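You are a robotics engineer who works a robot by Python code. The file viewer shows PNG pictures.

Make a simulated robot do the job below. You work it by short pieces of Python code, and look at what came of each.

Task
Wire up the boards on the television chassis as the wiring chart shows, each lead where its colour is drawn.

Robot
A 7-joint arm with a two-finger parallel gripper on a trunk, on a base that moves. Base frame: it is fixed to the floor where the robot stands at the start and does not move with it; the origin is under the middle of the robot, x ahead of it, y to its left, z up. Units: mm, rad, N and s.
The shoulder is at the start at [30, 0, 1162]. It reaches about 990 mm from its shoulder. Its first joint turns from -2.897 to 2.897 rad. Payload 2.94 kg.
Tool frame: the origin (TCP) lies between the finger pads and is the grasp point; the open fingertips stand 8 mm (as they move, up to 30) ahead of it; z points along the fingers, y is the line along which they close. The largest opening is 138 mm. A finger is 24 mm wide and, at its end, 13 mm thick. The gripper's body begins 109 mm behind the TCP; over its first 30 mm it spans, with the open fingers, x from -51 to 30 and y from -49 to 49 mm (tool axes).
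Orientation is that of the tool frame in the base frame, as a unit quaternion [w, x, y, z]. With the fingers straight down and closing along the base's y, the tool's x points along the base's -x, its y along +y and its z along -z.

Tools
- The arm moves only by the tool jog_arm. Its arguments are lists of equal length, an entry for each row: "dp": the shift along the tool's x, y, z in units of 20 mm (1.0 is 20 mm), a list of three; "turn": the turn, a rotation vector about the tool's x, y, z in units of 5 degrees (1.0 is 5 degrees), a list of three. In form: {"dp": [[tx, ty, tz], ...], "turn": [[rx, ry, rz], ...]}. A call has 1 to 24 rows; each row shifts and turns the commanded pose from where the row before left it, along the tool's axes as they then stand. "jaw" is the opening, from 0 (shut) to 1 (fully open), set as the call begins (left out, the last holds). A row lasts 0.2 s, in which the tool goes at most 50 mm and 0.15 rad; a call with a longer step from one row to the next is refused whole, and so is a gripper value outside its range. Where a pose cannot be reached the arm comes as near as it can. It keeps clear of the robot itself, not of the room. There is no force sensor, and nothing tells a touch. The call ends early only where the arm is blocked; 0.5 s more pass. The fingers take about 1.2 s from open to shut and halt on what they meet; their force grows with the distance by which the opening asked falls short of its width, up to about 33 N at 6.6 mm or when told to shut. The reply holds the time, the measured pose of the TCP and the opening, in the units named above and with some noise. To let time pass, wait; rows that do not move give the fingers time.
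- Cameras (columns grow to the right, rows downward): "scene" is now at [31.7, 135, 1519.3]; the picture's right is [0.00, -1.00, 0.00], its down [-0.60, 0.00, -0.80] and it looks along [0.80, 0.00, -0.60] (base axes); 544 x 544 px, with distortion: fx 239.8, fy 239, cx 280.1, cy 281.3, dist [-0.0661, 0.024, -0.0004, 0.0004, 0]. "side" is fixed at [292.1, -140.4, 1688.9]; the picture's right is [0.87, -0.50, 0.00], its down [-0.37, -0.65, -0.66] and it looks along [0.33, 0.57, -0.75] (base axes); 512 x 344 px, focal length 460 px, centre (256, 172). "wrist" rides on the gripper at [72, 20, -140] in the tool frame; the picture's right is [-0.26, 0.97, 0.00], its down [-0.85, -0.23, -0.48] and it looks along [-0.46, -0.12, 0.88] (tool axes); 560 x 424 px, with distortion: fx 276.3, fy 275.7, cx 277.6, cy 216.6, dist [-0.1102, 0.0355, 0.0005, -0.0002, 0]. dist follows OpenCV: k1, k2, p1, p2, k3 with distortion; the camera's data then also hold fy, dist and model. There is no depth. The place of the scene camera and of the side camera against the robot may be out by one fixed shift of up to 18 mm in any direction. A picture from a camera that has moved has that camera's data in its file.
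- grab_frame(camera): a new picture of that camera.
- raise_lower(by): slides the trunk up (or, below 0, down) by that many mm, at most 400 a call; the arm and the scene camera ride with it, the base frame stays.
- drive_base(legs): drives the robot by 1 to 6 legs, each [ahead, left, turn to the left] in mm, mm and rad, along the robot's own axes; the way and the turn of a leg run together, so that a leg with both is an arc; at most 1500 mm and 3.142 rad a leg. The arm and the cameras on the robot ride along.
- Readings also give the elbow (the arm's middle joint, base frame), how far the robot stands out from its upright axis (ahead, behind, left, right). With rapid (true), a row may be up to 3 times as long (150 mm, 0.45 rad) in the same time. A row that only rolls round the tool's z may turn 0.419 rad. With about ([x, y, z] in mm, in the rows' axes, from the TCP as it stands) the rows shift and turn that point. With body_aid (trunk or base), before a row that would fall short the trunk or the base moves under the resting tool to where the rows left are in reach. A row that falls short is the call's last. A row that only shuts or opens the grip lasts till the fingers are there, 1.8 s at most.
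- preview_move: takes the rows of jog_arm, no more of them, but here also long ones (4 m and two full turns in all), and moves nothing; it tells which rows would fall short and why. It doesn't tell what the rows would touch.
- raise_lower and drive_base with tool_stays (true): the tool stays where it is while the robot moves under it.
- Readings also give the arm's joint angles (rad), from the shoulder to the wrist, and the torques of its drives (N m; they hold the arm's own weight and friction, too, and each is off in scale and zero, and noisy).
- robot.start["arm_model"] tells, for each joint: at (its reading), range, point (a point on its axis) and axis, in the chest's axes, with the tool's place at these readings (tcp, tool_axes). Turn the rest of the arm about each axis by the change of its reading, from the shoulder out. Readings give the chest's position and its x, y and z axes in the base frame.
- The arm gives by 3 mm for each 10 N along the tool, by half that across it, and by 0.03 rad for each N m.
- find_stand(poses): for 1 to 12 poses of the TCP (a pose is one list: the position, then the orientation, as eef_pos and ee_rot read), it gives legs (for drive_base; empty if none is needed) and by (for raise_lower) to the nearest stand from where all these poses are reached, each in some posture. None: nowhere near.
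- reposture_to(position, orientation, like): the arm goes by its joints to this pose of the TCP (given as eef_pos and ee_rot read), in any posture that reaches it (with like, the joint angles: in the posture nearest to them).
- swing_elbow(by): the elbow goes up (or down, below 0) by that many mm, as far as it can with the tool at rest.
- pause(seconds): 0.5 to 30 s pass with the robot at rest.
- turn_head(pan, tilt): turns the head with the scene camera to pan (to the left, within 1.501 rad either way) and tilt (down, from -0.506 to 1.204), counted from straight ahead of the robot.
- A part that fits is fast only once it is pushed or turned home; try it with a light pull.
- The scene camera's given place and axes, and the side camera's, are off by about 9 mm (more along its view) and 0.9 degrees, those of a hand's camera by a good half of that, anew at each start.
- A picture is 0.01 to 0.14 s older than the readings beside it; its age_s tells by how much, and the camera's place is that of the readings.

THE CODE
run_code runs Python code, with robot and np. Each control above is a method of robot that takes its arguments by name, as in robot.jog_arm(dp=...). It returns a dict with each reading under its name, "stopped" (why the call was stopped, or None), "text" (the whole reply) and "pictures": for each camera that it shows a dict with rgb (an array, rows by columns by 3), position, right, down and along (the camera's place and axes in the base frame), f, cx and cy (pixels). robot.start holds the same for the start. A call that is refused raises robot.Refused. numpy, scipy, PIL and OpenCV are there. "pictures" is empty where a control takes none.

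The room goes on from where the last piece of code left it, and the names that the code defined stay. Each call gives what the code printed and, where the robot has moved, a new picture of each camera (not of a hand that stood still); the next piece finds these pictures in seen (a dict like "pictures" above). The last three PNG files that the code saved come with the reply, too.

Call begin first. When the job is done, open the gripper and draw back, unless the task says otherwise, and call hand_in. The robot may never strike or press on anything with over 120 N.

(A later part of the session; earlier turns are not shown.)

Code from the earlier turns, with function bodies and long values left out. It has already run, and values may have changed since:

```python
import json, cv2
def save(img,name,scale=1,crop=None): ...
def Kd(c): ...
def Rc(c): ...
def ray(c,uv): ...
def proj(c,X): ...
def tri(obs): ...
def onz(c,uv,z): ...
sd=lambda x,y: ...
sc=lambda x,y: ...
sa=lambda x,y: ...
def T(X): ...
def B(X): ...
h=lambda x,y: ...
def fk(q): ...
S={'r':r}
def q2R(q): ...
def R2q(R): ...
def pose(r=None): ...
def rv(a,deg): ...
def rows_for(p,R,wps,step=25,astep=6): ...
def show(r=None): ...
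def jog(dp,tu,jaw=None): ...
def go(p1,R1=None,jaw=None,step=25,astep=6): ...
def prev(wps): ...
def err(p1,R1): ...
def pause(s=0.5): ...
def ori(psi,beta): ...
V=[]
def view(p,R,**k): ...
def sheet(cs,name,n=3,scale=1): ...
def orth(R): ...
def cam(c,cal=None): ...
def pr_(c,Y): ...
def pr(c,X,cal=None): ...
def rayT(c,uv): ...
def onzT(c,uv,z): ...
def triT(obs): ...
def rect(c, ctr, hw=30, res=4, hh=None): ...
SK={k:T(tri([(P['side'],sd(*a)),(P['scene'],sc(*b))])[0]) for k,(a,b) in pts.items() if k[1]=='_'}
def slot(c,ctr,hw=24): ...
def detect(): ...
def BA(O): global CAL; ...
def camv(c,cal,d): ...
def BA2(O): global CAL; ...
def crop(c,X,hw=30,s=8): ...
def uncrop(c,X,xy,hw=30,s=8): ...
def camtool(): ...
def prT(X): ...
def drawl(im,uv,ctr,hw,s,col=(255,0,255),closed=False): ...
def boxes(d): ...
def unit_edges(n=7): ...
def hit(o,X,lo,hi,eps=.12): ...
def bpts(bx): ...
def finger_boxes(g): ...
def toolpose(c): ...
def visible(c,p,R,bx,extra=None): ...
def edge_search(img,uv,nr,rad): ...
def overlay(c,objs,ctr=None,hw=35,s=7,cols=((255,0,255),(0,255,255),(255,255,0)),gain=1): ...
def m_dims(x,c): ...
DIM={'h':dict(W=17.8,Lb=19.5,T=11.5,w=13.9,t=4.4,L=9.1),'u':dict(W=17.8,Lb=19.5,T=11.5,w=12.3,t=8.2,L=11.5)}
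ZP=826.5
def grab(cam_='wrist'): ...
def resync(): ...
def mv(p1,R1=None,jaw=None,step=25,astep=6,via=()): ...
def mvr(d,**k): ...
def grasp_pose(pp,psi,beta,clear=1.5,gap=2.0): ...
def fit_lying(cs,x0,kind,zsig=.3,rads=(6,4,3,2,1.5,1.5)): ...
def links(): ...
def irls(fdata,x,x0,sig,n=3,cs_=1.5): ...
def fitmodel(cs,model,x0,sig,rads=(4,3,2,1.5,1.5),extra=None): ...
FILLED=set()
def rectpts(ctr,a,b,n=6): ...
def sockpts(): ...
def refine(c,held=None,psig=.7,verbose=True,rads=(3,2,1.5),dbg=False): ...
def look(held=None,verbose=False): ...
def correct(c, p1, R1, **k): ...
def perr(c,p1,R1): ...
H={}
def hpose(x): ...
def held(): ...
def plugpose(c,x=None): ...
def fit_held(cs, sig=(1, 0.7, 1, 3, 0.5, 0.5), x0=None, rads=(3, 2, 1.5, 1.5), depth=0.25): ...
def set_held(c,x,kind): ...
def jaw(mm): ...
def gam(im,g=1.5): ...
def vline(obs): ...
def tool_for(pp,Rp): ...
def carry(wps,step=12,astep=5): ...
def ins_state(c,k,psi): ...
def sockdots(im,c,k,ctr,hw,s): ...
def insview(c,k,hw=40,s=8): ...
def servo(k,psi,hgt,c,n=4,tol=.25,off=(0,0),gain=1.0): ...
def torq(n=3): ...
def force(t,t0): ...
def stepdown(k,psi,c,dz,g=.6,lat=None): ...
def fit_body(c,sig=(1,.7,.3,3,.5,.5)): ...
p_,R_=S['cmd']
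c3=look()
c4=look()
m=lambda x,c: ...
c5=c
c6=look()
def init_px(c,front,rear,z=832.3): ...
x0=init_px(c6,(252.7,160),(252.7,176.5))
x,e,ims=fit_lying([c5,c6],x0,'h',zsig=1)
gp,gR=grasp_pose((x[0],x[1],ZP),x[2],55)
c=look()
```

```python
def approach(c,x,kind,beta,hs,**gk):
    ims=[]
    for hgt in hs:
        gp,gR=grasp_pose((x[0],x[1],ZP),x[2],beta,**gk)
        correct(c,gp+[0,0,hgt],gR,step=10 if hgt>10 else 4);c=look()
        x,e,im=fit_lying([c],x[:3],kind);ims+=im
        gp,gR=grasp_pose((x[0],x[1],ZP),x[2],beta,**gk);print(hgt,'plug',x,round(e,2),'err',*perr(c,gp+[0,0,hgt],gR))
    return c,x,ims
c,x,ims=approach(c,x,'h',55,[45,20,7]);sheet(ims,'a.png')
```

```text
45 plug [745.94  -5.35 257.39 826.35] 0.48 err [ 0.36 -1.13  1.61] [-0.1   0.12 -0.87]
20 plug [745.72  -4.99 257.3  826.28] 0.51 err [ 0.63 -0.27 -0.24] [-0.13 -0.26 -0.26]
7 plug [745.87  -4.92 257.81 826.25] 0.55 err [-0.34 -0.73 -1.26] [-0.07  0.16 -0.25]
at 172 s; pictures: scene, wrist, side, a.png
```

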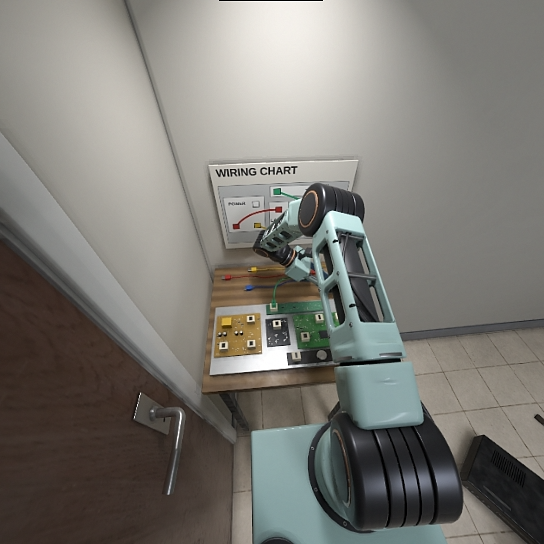

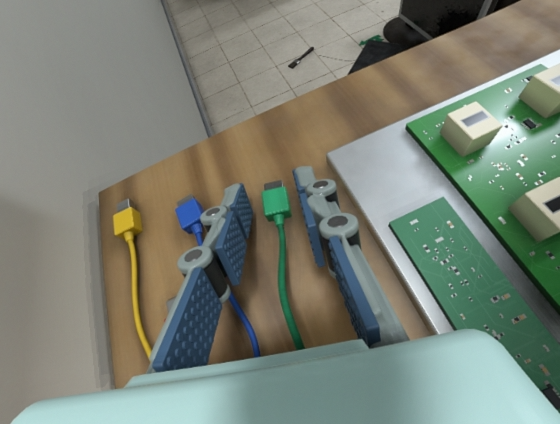

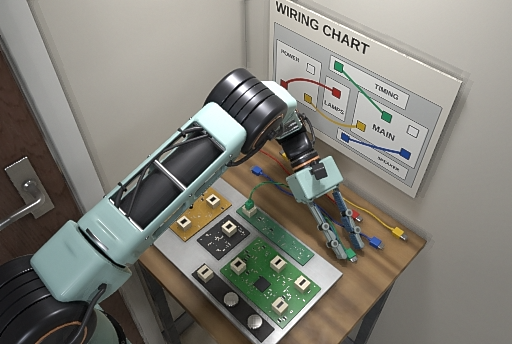

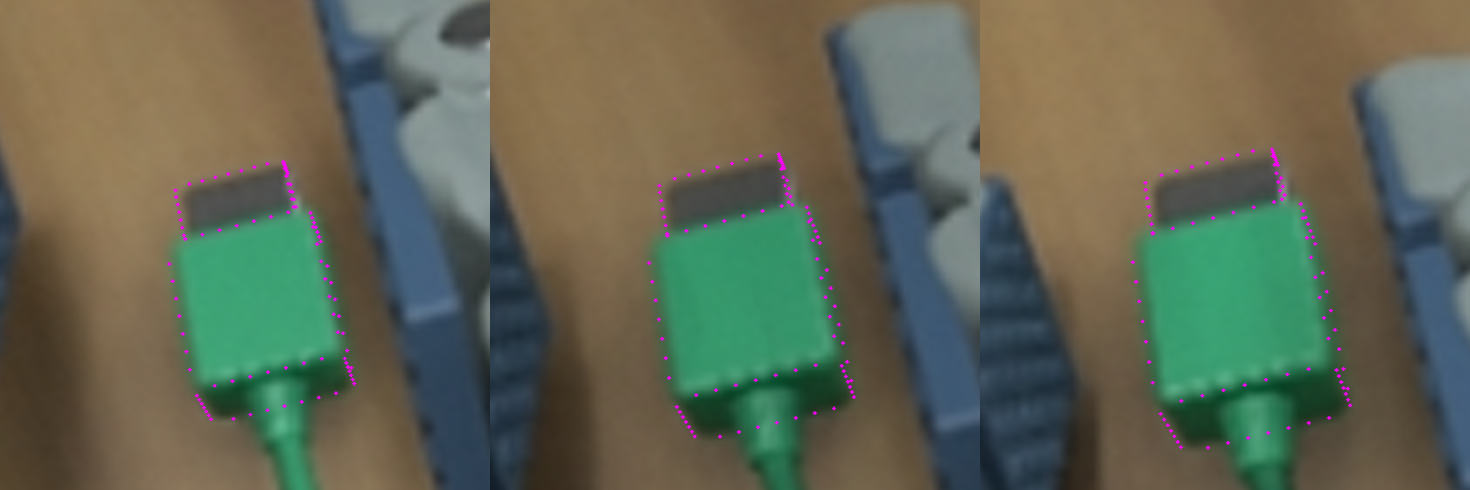

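```python
def close_on(c,x,kind):
    set_held(c,x,kind);H['x'][1]=0
    jaw(22);g=jaw(0);ca=look(held())
    xa,e,ia=fit_held([ca],sig=(1,.7,1,.5,.5,.5));print('grip',g,'held',xa,e,plugpose(ca,xa)[0])
    H['x'][:3]=xa[:3];H['ref']=ca;return ca,ia
c,x,ims=approach(c,x,'h',55,[0])
ca,ia=close_on(c,x,'h')
mvr([0,5,30],step=10);cb=look(held());xb,e,ib=fit_held([cb]);print(xb,e,cb['grip'])
sheet(ia+ib,'a.png',2)
```

```text
0 plug [745.78  -4.86 258.1  826.25] 0.61 err [-0.27 -0.62  0.97] [ 0.44  0.1  -0.48]
expected [-1.76 -0.46 38.01 35.41  0.    0.  ]
grip 17.9 held [-1.86  0.13 38.02 35.01 -0.01  0.11] 0.47743774789827326 [745.99  -5.12 826.17]
[-2.18  0.31 37.9  32.82  0.26 -0.21] 0.3893219190786427 17.9
at 177 s; pictures: scene, wrist, side, a.png
```

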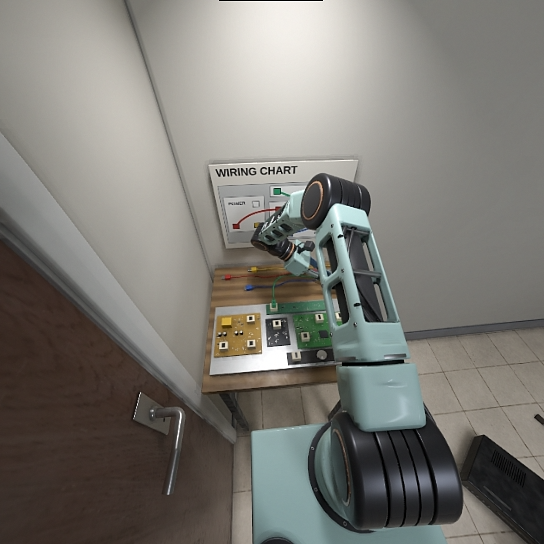

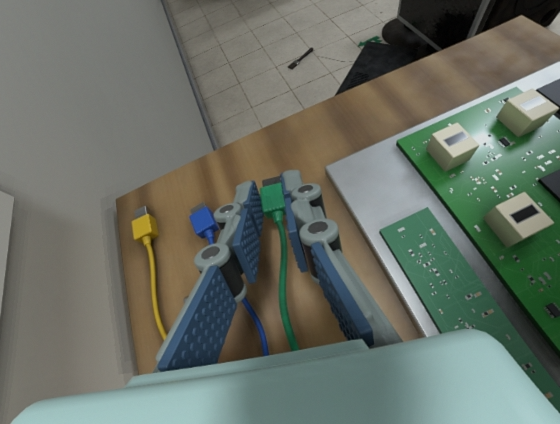

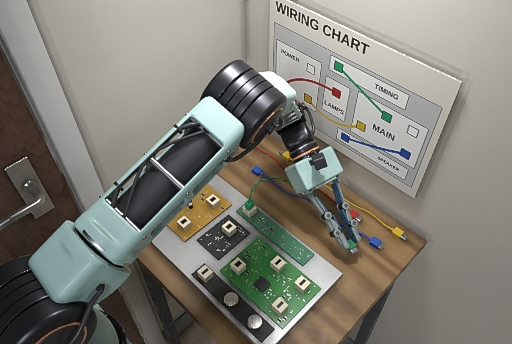

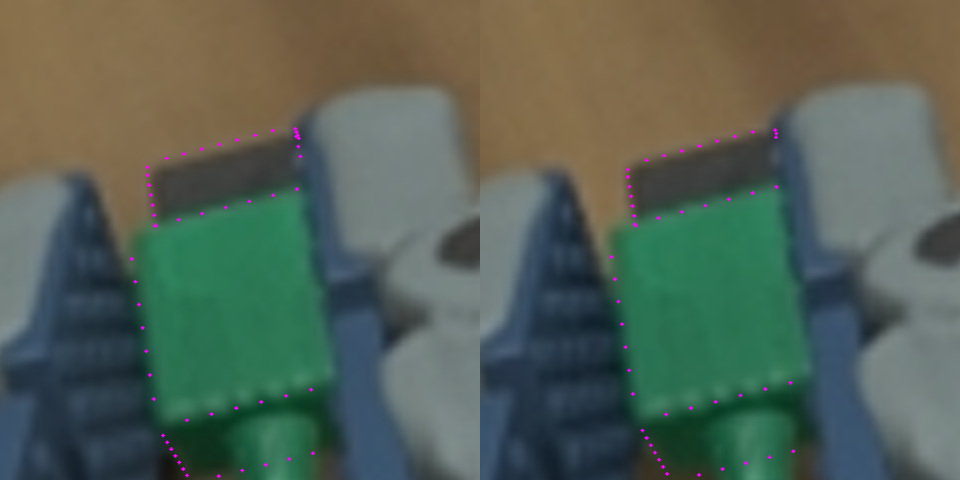

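```python
k='M_grn'
carry([((738,25,885),260,70),((695,60,900),265,40),((645,82,900),270,15),(SK[k]+[0,0,28],270,0)]);show()
c=look(held(),True);xb,e,ib=fit_held([c]);print(ins_state(c,k,270),xb,e);H['x'][1]=xb[1]
c=servo(k,270,6,c,1);c=servo(k,270,2.5,c,2,tol=.5,gain=.8)
save(gam(insview(c,k,30,10)),'a.png')
```

```text
p [615.09  65.19 914.6 ] z [-0.    0.57 -0.82] y [-1. -0.  0.] grip 17.9 q [1.36, 1.091, 1.122, 1.967, -0.492, 0.897, -1.616] stop None
refine [-0.04 -0.52 -0.35  0.03 -0.01  0.  ] n 240 mad 0.23
(array([ 0.59, -2.59, 19.43]), array([-0.41,  0.18, -0.01])) [-2.18  0.3  37.93 32.17 -0.02  0.11] 0.34604762671953015
[ 0.09 -0.37  7.11] [-0.4   0.13 -0.04]
[-0.37  0.99  3.29] [-0.38  0.15  0.01]
[-0.45 -0.09  3.32] [-0.39  0.14 -0.02]
at 185 s; pictures: scene, wrist, side, a.png
```

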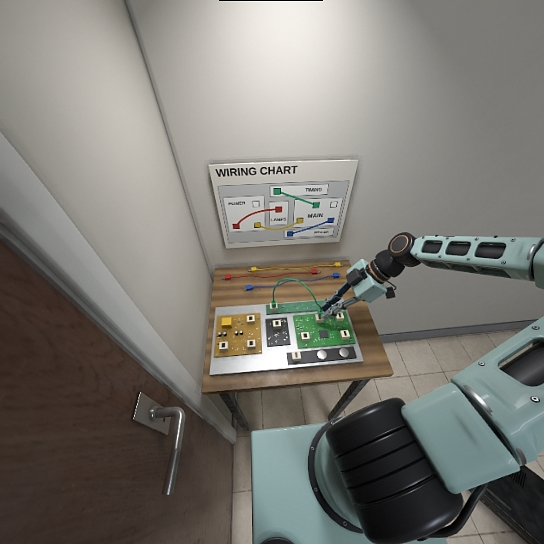

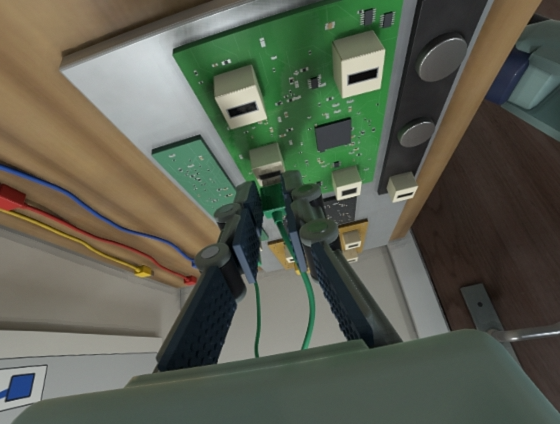

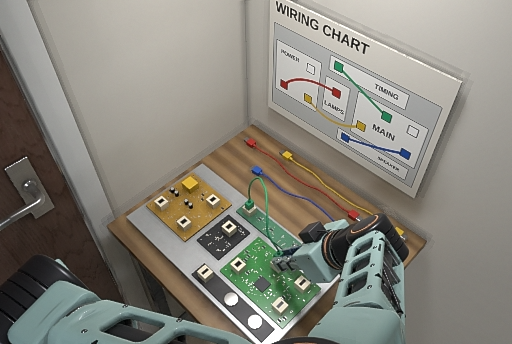

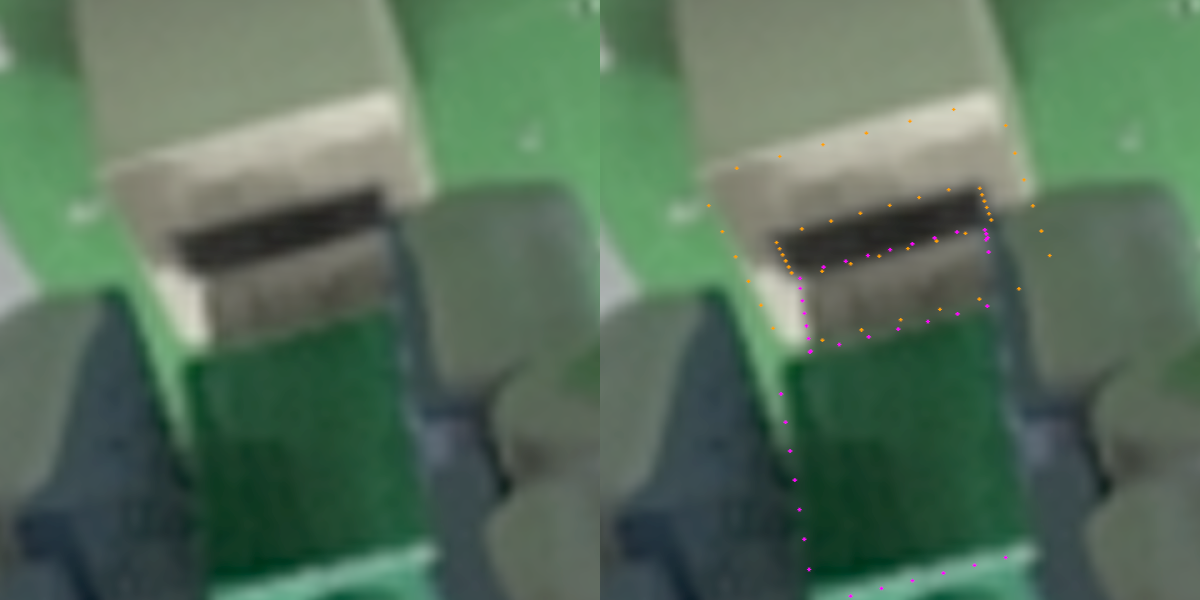

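```python
def stepdown(k,psi,c,dz,g=.6,lat=None,off=(0,0)):
    d,a=ins_state(c,k,psi);l=-g*np.clip(d[:2]-off,-1,1) if lat is None else lat
    mvr([l[0],l[1],-dz],step=2);t=torq(2);c=look(held());d,a=ins_state(c,k,psi)
    hp,hR=hpose(H['x']);cz=(S['cmd'][0]+S['cmd'][1]@(hp+hR[:,2]*DIM[H['kind']]['L']))-SK[k]
    F=force(t,S['t0']);c['F']=F;c['d']=d;c['cz']=cz
    print('tip',d,'cmd',cz,'ang',a,'F',F.round(1),'grip',c['grip']);return c
def insert(k,psi,c,off=(0,-.2),fmax=20):
    L=DIM[H['kind']]['L'];S['t0']=torq();ims=[];d=ins_state(c,k,psi)[0];z0=None
    for i in range(22):
        c=stepdown(k,psi,c,1.3 if d[2]>-1 else 1.5,lat=None if d[2]>-1 else (0,0),off=off);d=c['d']
        ims.append(gam(insview(c,k,25,6)[:,:300]))
        if d[2]>-1.5 and c['F'][2]>7: print('ON THE RIM');return c,False,ims
        if d[2]<-(L-1) and c['F'][2]>13: return c,True,ims
        if c['F'][2]>fmax or d[2]-c['cz'][2]>10: print('FORCE CAP');return c,False,ims
    return c,False,ims
c,ok,ims=insert(k,270,c);print(ok);sheet(ims,'a.png',5)
```

```text
tip [ 0.33 -0.14  1.8 ] cmd [-0.1   2.03 -0.15] ang [-0.39  0.08 -0.  ] F [-0.  -0.  -0.2] grip 17.9
tip [ 0.31 -0.17  0.26] cmd [-0.3   1.99 -1.45] ang [-0.35  0.05 -0.08] F [ 0.1 -0.  -0.1] grip 17.9
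tip [ 0.18 -0.3  -1.08] cmd [-0.49  1.97 -2.75] ang [-0.06  0.07 -0.04] F [0.4 2.9 3.2] grip 17.9
tip [ 0.06 -0.32 -1.94] cmd [-0.49  1.97 -4.25] ang [-0.14  0.06 -0.04] F [0.3 1.8 4.6] grip 17.9
tip [-0.12 -0.27 -2.35] cmd [-0.49  1.97 -5.75] ang [ 0.04 -0.09 -0.14] F [1.8 3.3 6.3] grip 17.9
tip [-0.27 -0.18 -3.54] cmd [-0.49  1.97 -7.25] ang [ 0.19  0.12 -0.04] F [0.7 3.8 8.8] grip 17.9
tip [-0.28 -0.33 -4.33] cmd [-0.49  1.97 -8.75] ang [ 0.16  0.07 -0.01] F [ 0.1  1.9 11.8] grip 17.9
tip [-0.24 -0.23 -6.37] cmd [ -0.49   1.97 -10.25] ang [ 0.11  0.08 -0.03] F [ 0.2  2.  10.2] grip 17.9
tip [-0.18 -0.23 -7.27] cmd [ -0.49   1.97 -11.75] ang [ 0.12  0.1  -0.05] F [ 0.1  2.  10.4] grip 17.9
LARGE ERR (array([-0.74, -2.97,  3.97]), array([0.09, 0.06, 0.06]))
tip [-0.15 -0.27 -8.73] cmd [ -0.49   1.97 -13.25] ang [ 0.19  0.02 -0.03] F [-0.   2.1 12.3] grip 17.9
LARGE ERR (array([-0.64, -3.  ,  5.37]), array([0.33, 0.1 , 0.07]))
tip [-0.22 -0.29 -8.73] cmd [ -0.49   1.97 -14.75] ang [0.31 0.11 0.13] F [-1.4  2.1 14.8] grip 17.9
True
at 209 s; pictures: scene, wrist, side, a.png
```

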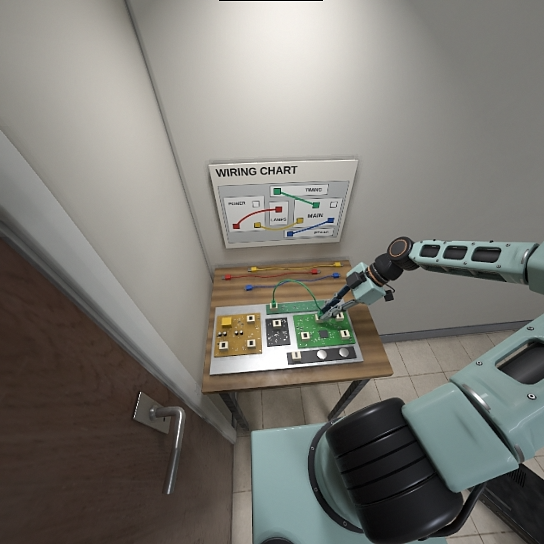

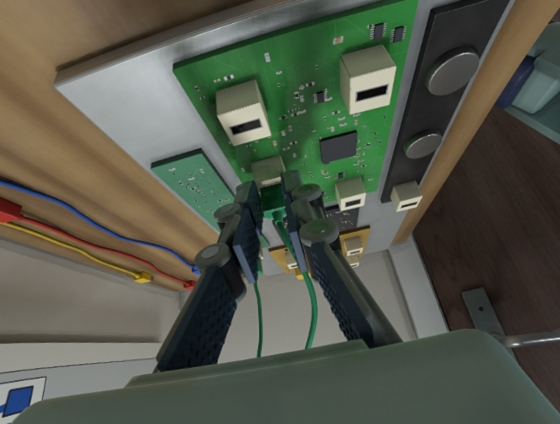

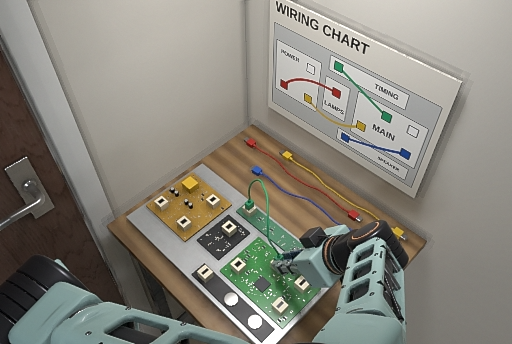

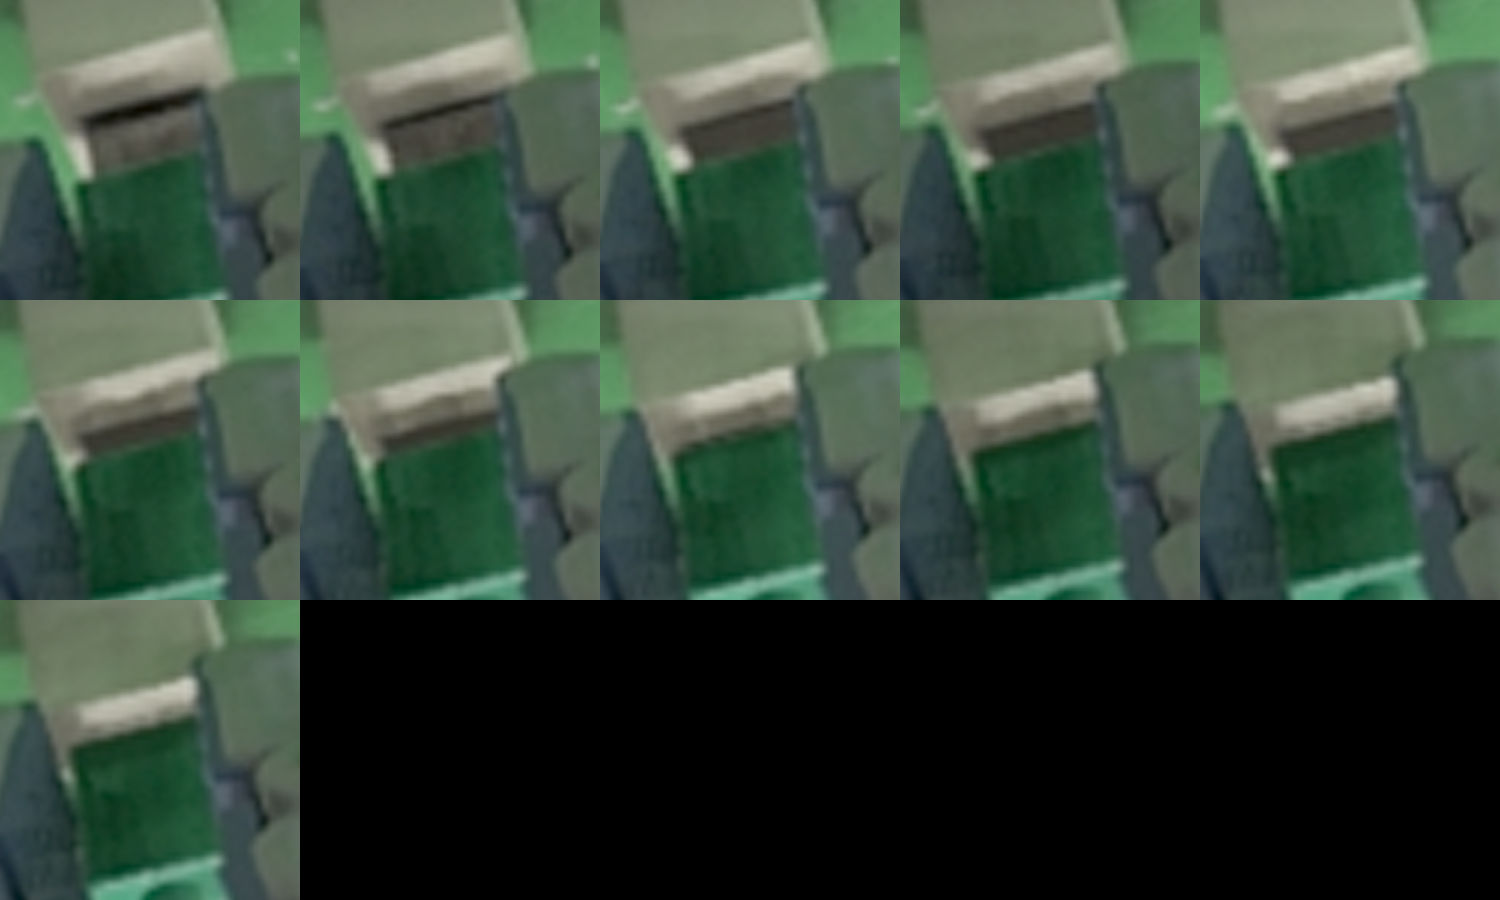

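```python
def finish(k,psi,c,back=70,up=10,open_=30):
    c=stepdown(k,psi,c,1.0,lat=(0,0))
    z=c['d'][2]
    c=stepdown(k,psi,c,c['cz'][2]-(z+2.0),lat=(0,0))     # light pull
    c=stepdown(k,psi,c,5,lat=(0,0))
    print('jaw',jaw(open_));FILLED.add(k);p_,R_=S['cmd']
    mv(p_-R_[:,2]*25+[0,0,2],step=8);c3=look()
    mv(p_-R_[:,2]*back+[0,0,up],step=15);c4=look()
    m=lambda x,c:(SK[k]+x[:3],ori(psi,0),boxes(DIM['h'])[:1])
    print('seat offset',fitmodel([c3,c4],m,np.zeros(3),[.2,.2,3]))
    return [gam(crop(a,SK[k]+[0,0,8],35,7)) for a in (c3,c4)]
sheet(finish(k,270,c),'a.png',2)
mv((640,60,1060),ori(250,-5));mv((700,120,1050),ori(195,10));c=look();c7=c;save(c['rgb'],'b.png',2)
```

```text
LARGE ERR (array([-0.67, -3.09,  6.27]), array([0.44, 0.14, 0.18]))
tip [-0.26 -0.25 -8.89] cmd [ -0.49   1.97 -15.75] ang [0.42 0.12 0.17] F [-1.7  2.1 17.5] grip 17.9
tip [-0.22 -0.45 -8.75] cmd [-0.49  1.97 -6.89] ang [-0.58  0.34  0.09] F [-1.8  0.7 -6. ] grip 17.9
tip [-0.28 -0.29 -8.75] cmd [ -0.49   1.97 -11.89] ang [-0.14  0.14  0.06] F [-1.3  0.8  4.6] grip 17.9
jaw 30.0
seat offset (array([ 0.12,  0.04, -0.03]), np.float64(0.42212272151286606))
at 224 s; pictures: scene, wrist, side, a.png, b.png
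```

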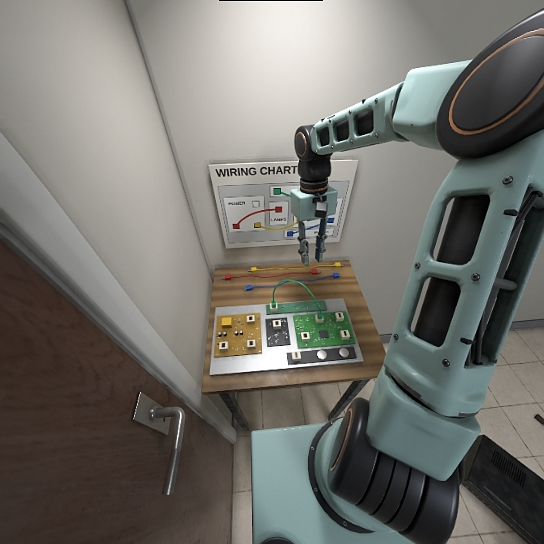

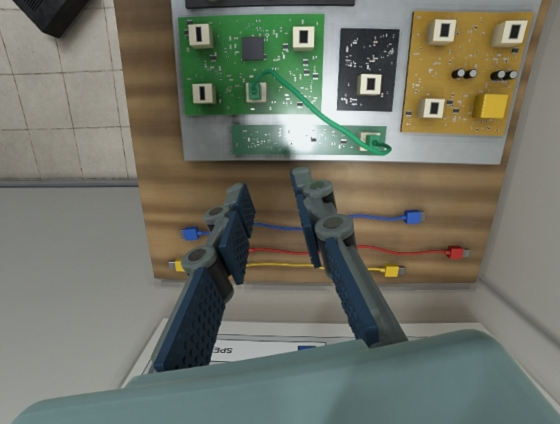

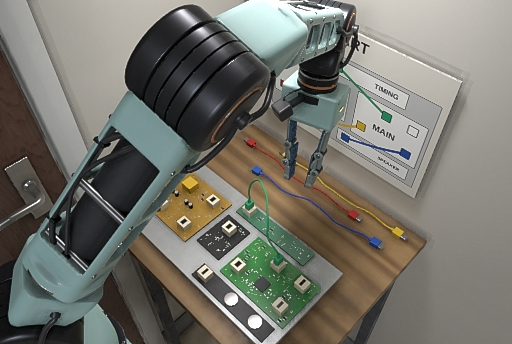

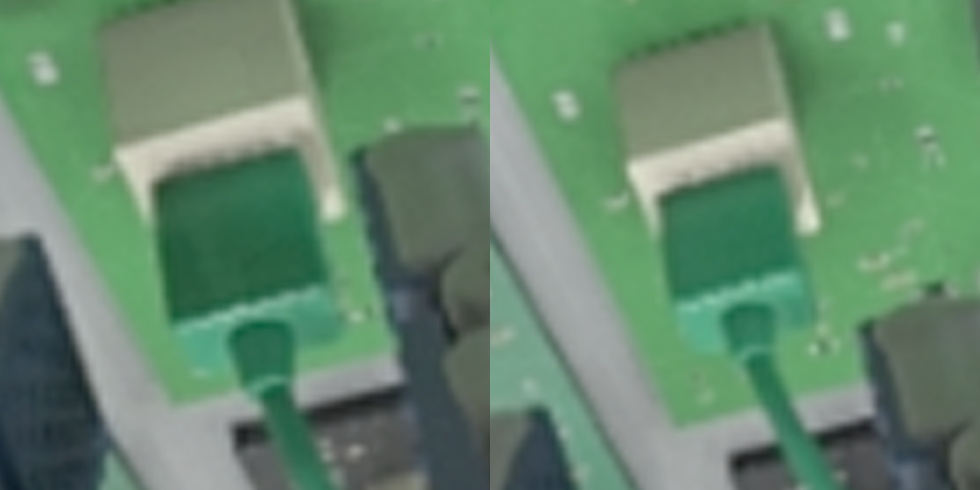

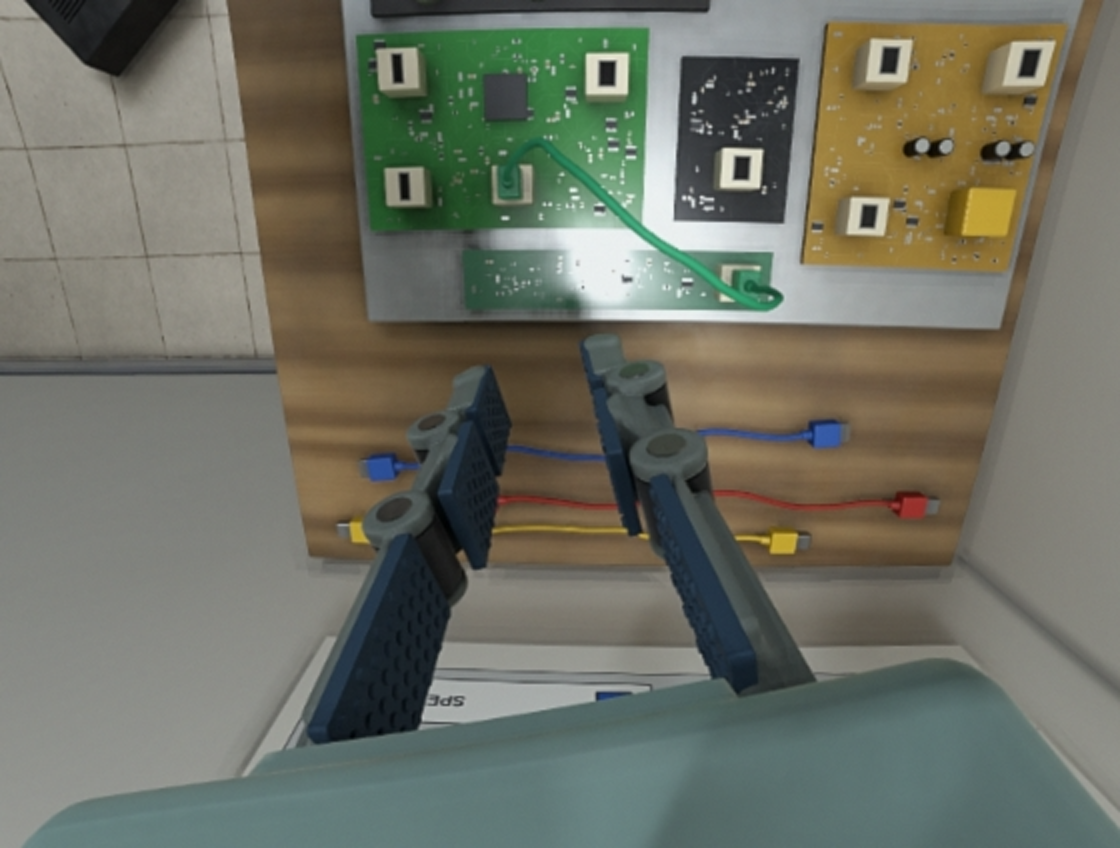

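```python
x0=init_px(V[16],(192,245),(213,239));print(x0)
x,e,ims=fit_lying([V[16],c6,c5],(815.5,-19.5,276),'h',zsig=1);print(x,e)
gp,gR=grasp_pose((x[0],x[1],ZP),x[2],55)
mv((760,20,1000),ori(260,25));mv(gp+[0,0,80],gR,jaw=32);c=look();show();print(links()[0])
x,e,im=fit_lying([c],x[:3],'h');print(x,e);sheet(ims+im,'a.png',4)
```

```text
[802.1  -27.78 272.29]
[809.89 -19.09 274.93 827.31] 0.30912162577303337
p [806.7   11.44 930.9 ] z [ 0.07 -0.81 -0.58] y [-1.   -0.08  0.  ] grip 31.8 q [0.143, 1.054, 0.49, 1.452, -1.426, 1.442, -0.688] stop None
[[ 226.76  132.88 1020.9 ]
 [ 226.76  132.88 1160.9 ]
 [ 319.73  119.62 1214.29]
 [ 553.66  102.5  1312.57]
 [ 647.69  140.04 1253.64]
 [ 789.64  232.07 1086.31]
 [ 794.31  175.04 1046.  ]]
[809.13 -19.43 272.5  826.52] 0.24772457480352
at 229 s; pictures: scene, wrist, side, a.png
```

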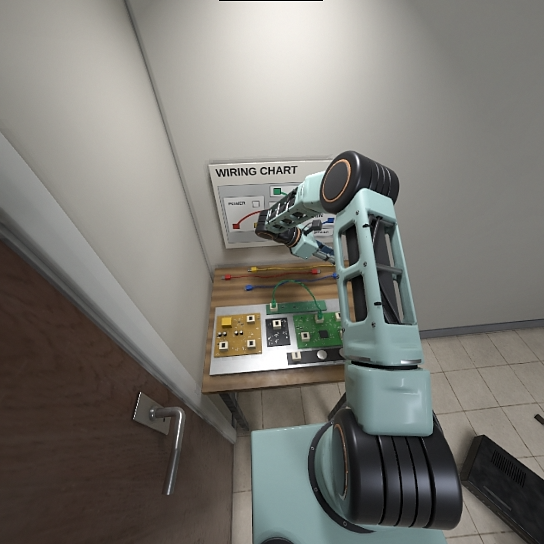

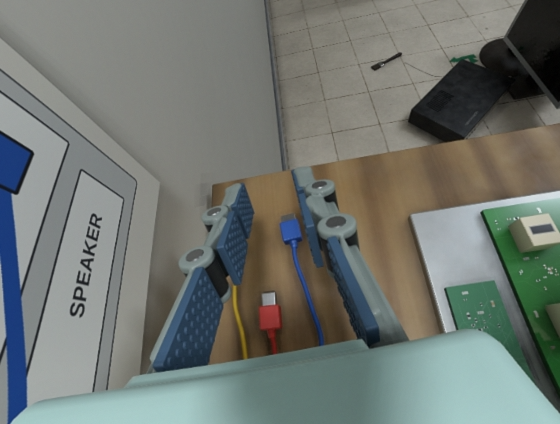

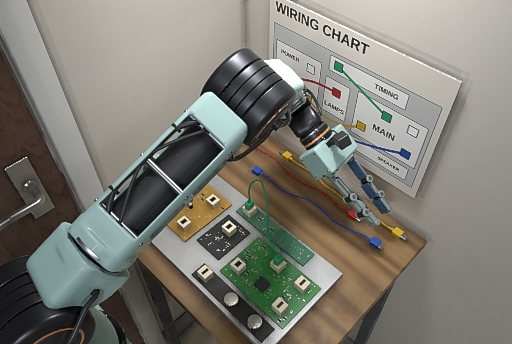

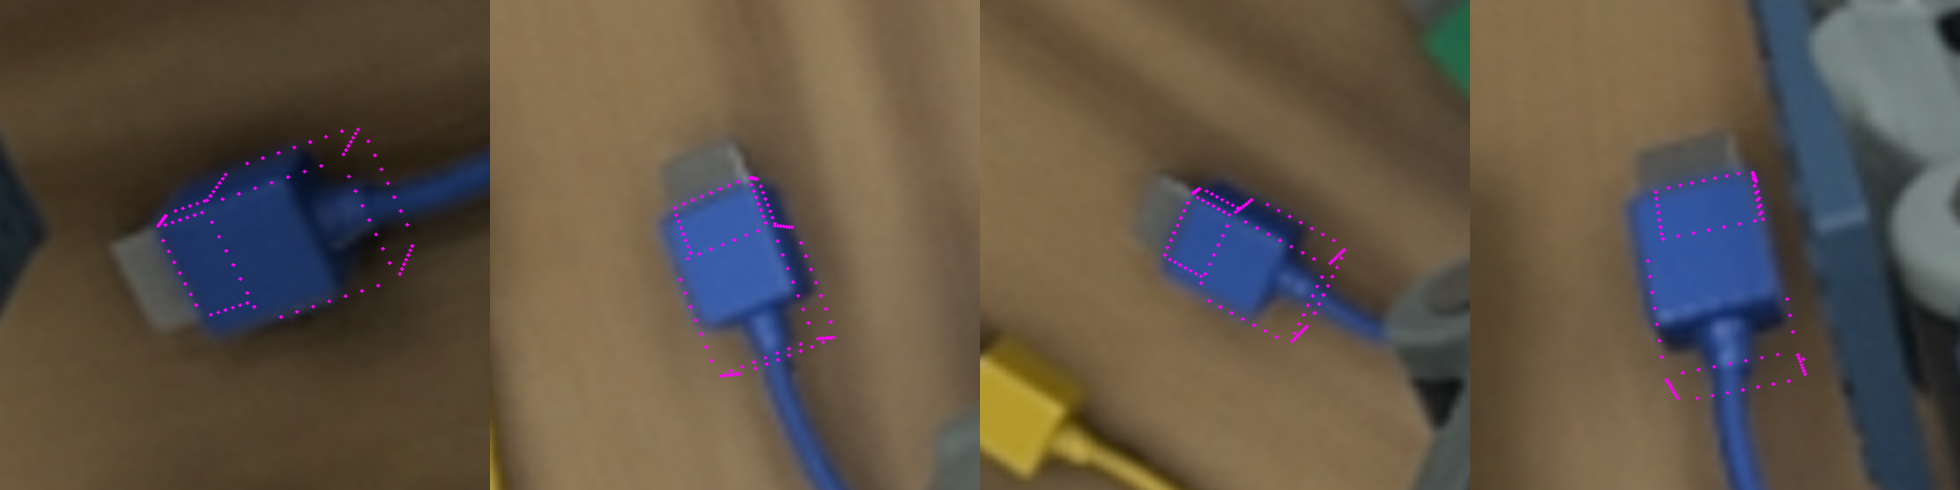

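```python
def cmask(rgb,col):
    r_,g_,b_=[rgb[...,i].astype(float)+1 for i in range(3)]
    if col=='blue': return (b_>1.7*r_)&(b_>1.45*g_)&(b_>40)
    if col=='red': return (r_>2.0*g_)&(r_>40)
    if col=='yellow': return (r_>2.3*b_)&(g_>.68*r_)&(r_>50)&(g_>2*b_)
    if col=='green': return (g_>1.6*r_)&(g_>1.15*b_)
CORN=np.array([[x,y,z] for x in (-5.5,5.5) for y in (-8.7,8.7) for z in (-19.5,0)])
def coarse(c,x0,col,rng=14,arng=24):
    m=cmask(c['rgb'],col).astype(np.float32)*2-1;best=(-1e9,None)
    def score(x):
        uv=pr(c,CORN@ori(x[2],90).T+[x[0],x[1],ZP]);lo=np.floor(uv.min(0)).astype(int);hi=np.ceil(uv.max(0)).astype(int)+1
        if lo.min()<0 or hi[0]>560 or hi[1]>424: return -1e9
        im=np.zeros((hi[1]-lo[1],hi[0]-lo[0]),np.uint8);cv2.fillConvexPoly(im,cv2.convexHull(((uv-lo)*16).astype(np.int32)),255,cv2.LINE_AA,4)
        return (im/255*m[lo[1]:hi[1],lo[0]:hi[0]]).sum()
    x=np.array(x0[:3],float)
    for r_,s_,a_,as_ in [(rng,2,arng,8),(2,.7,6,2)]:
        cand=[x+[a,b,d] for a in np.arange(-r_,r_+.01,s_) for b in np.arange(-r_,r_+.01,s_) for d in np.arange(-a_,a_+.01,as_)]
        x=max(cand,key=score)
    return x
x0=coarse(c,x,'blue');print(x0)
x,e,ims=fit_lying([c,c6,V[16]],x0,'h',rads=(3,2,1.5,1.5));print(x,e)
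c,x,im=approach(c,x,'h',55,[35,10]);sheet(ims+im,'a.png',3)
```

```text
[811.93 -26.03 280.5 ]
[811.17 -27.04 275.5  826.31] 0.3340227979537643
35 plug [812.   -27.41 275.12 826.37] 0.39 err [-0.12 -2.37  0.25] [-0.27 -0.19  0.13]
10 plug [811.65 -27.27 275.52 826.32] 0.45 err [ 0.15 -0.27 -0.83] [-0.11  0.08 -0.17]
at 234 s; pictures: scene, wrist, side, a.png
```

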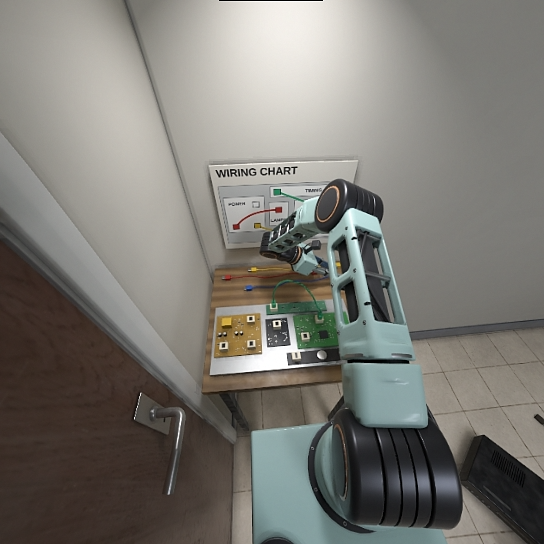

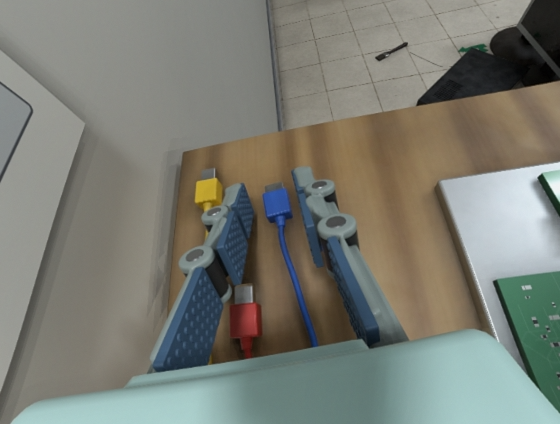

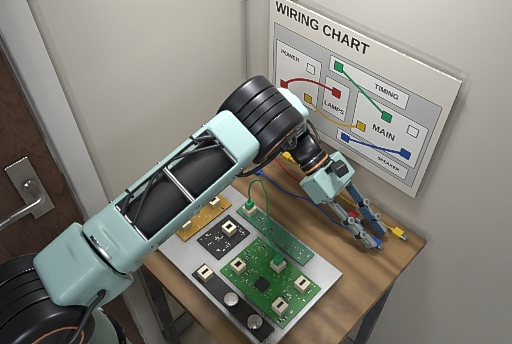

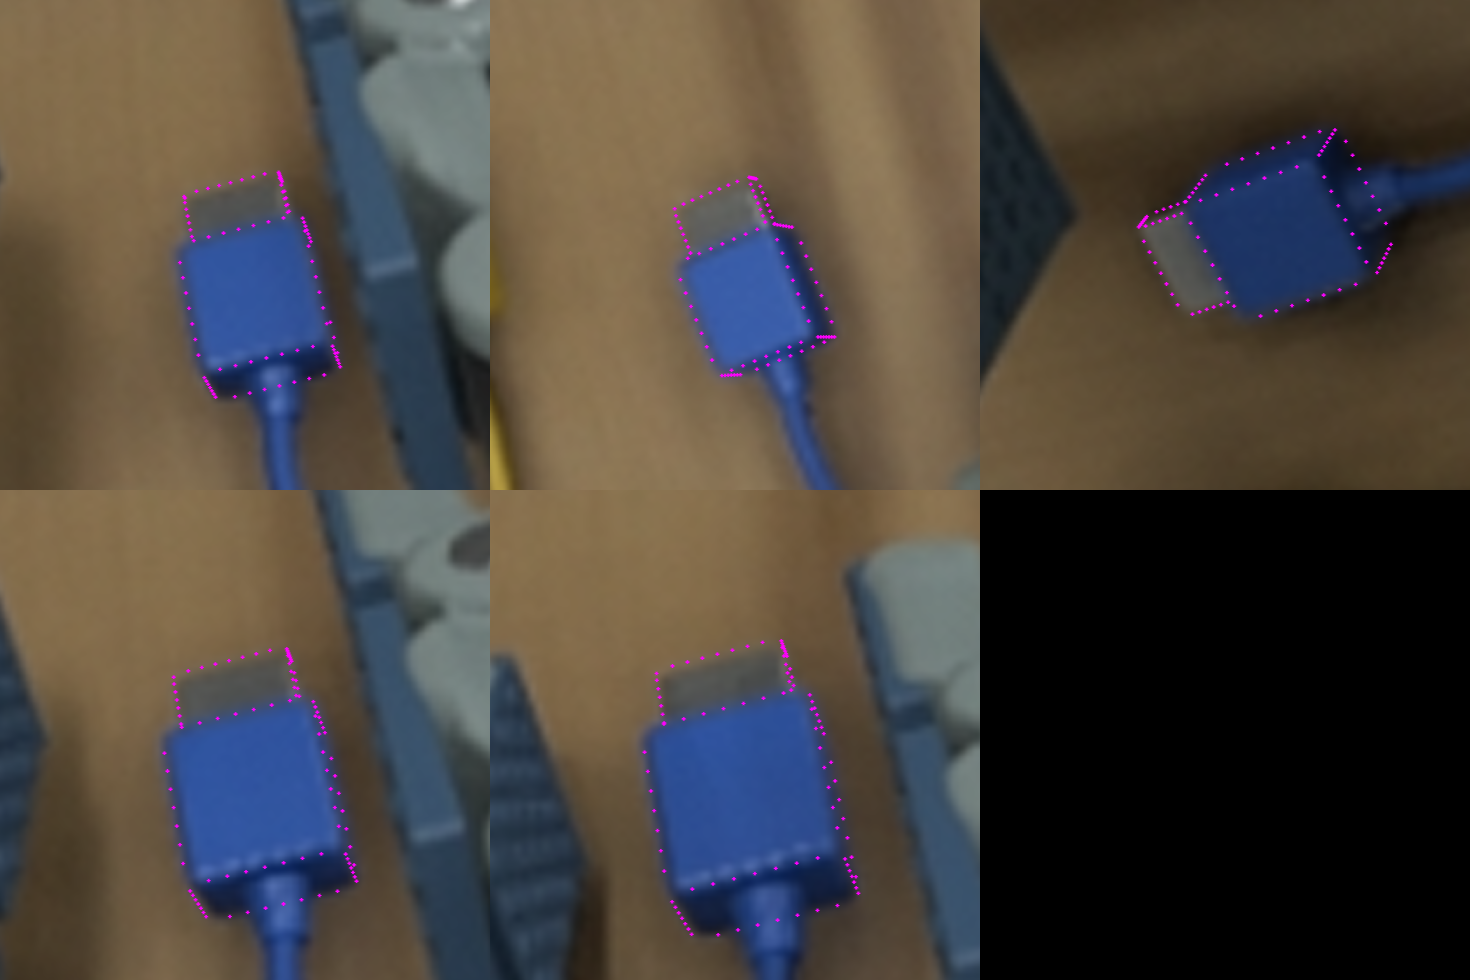

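```python
c,x,ims=approach(c,x,'h',55,[0])
ca,ia=close_on(c,x,'h')
mvr([0,0,25],step=10);cb=look(held());xb,e,ib=fit_held([cb]);print(xb,e,cb['grip'])
w=[((790,-100,860),270,80),((770,-190,870),265,65),((745,-240,880),255,50)]
prev([tool_for(p,ori(a,b)) for p,a,b in w])
carry(w);show()
sheet(ia+ib,'a.png',2)
```

```text
0 plug [811.77 -27.37 275.61 826.3 ] 0.47 err [ 0.06  0.52 -0.41] [-0.02  0.06 -0.35]
expected [-0.2  -0.1  38.15 34.99  0.    0.  ]
grip 18.0 held [-0.36  0.21 38.14 34.6   0.33 -0.09] 0.44262186111118634 [811.81 -27.34 825.83]
[-0.72  0.21 38.02 32.39  0.4  -0.2 ] 0.3493182877725524 18.0
every row is in reach
p [ 748.37 -232.55  919.4 ] z [-0.07 -0.25 -0.96] y [-0.97  0.26  0.  ] grip 18.0 q [0.895, 1.051, 0.724, 1.241, -0.986, 1.157, -1.299] stop None
at 243 s; pictures: scene, wrist, side, a.png
```

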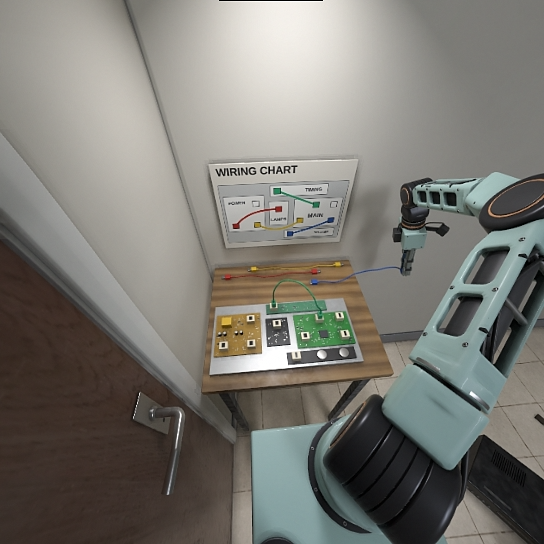

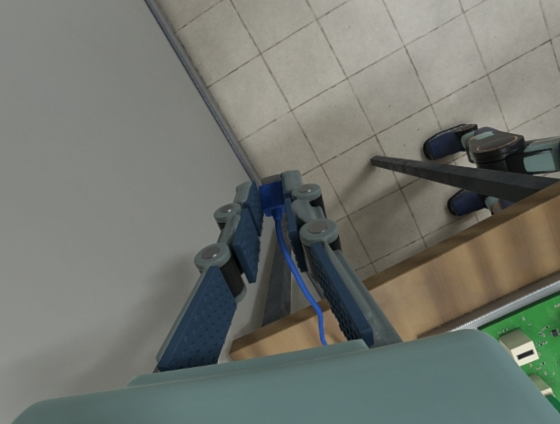

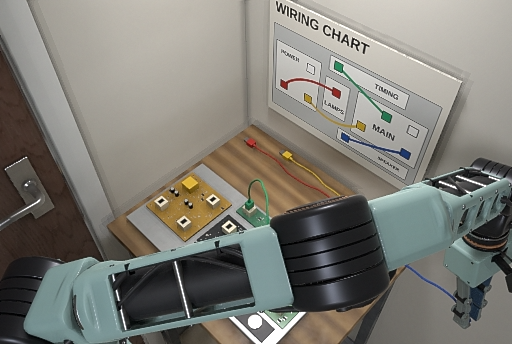

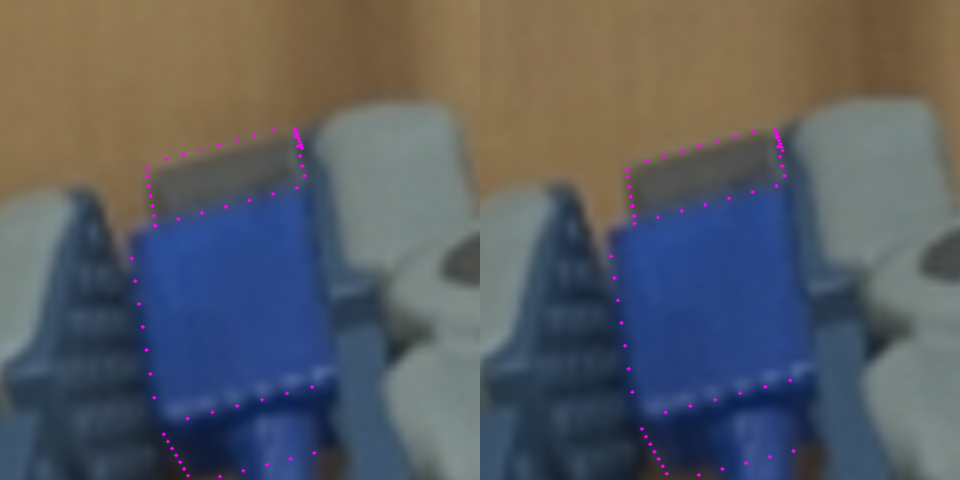

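```python
k='M_blu'
w=[((660,-170,890),245,35),((590,-85,900),250,20),((556,-10,900),265,8),(SK[k]+[0,0,28],270,0)]
prev([tool_for(p,ori(a,b)) for p,a,b in w])
carry(w);show()
c=look(held(),True);xb,e,ib=fit_held([c]);print(ins_state(c,k,270),xb,e);H['x'][1]=xb[1]
c=servo(k,270,6,c,1);c=servo(k,270,2.5,c,2,tol=.5,gain=.8)
save(gam(insview(c,k,30,10)),'a.png')
```

```text
every row is in reach
p [551.29  -0.23 915.6 ] z [-0.    0.57 -0.82] y [-1. -0.  0.] grip 18.0 q [1.606, 1.112, 1.168, 2.021, -0.564, 1.007, -1.717] stop None
refine [ 0.45 -0.11  0.13  0.02 -0.03 -0.  ] n 139 mad 0.20
(array([ 1.2 , -3.35, 19.72]), array([-0.21,  0.13, -0.06])) [-0.16  0.23 38.2  34.56 -0.26  0.2 ] 0.36610653753522127
[0.09 1.11 6.33] [-0.18  0.12  0.02]
[0.08 0.19 3.22] [-0.13  0.09  0.12]
[-0.05 -0.2   2.51] [-0.16  0.12  0.08]
at 254 s; pictures: scene, wrist, side, a.png
```

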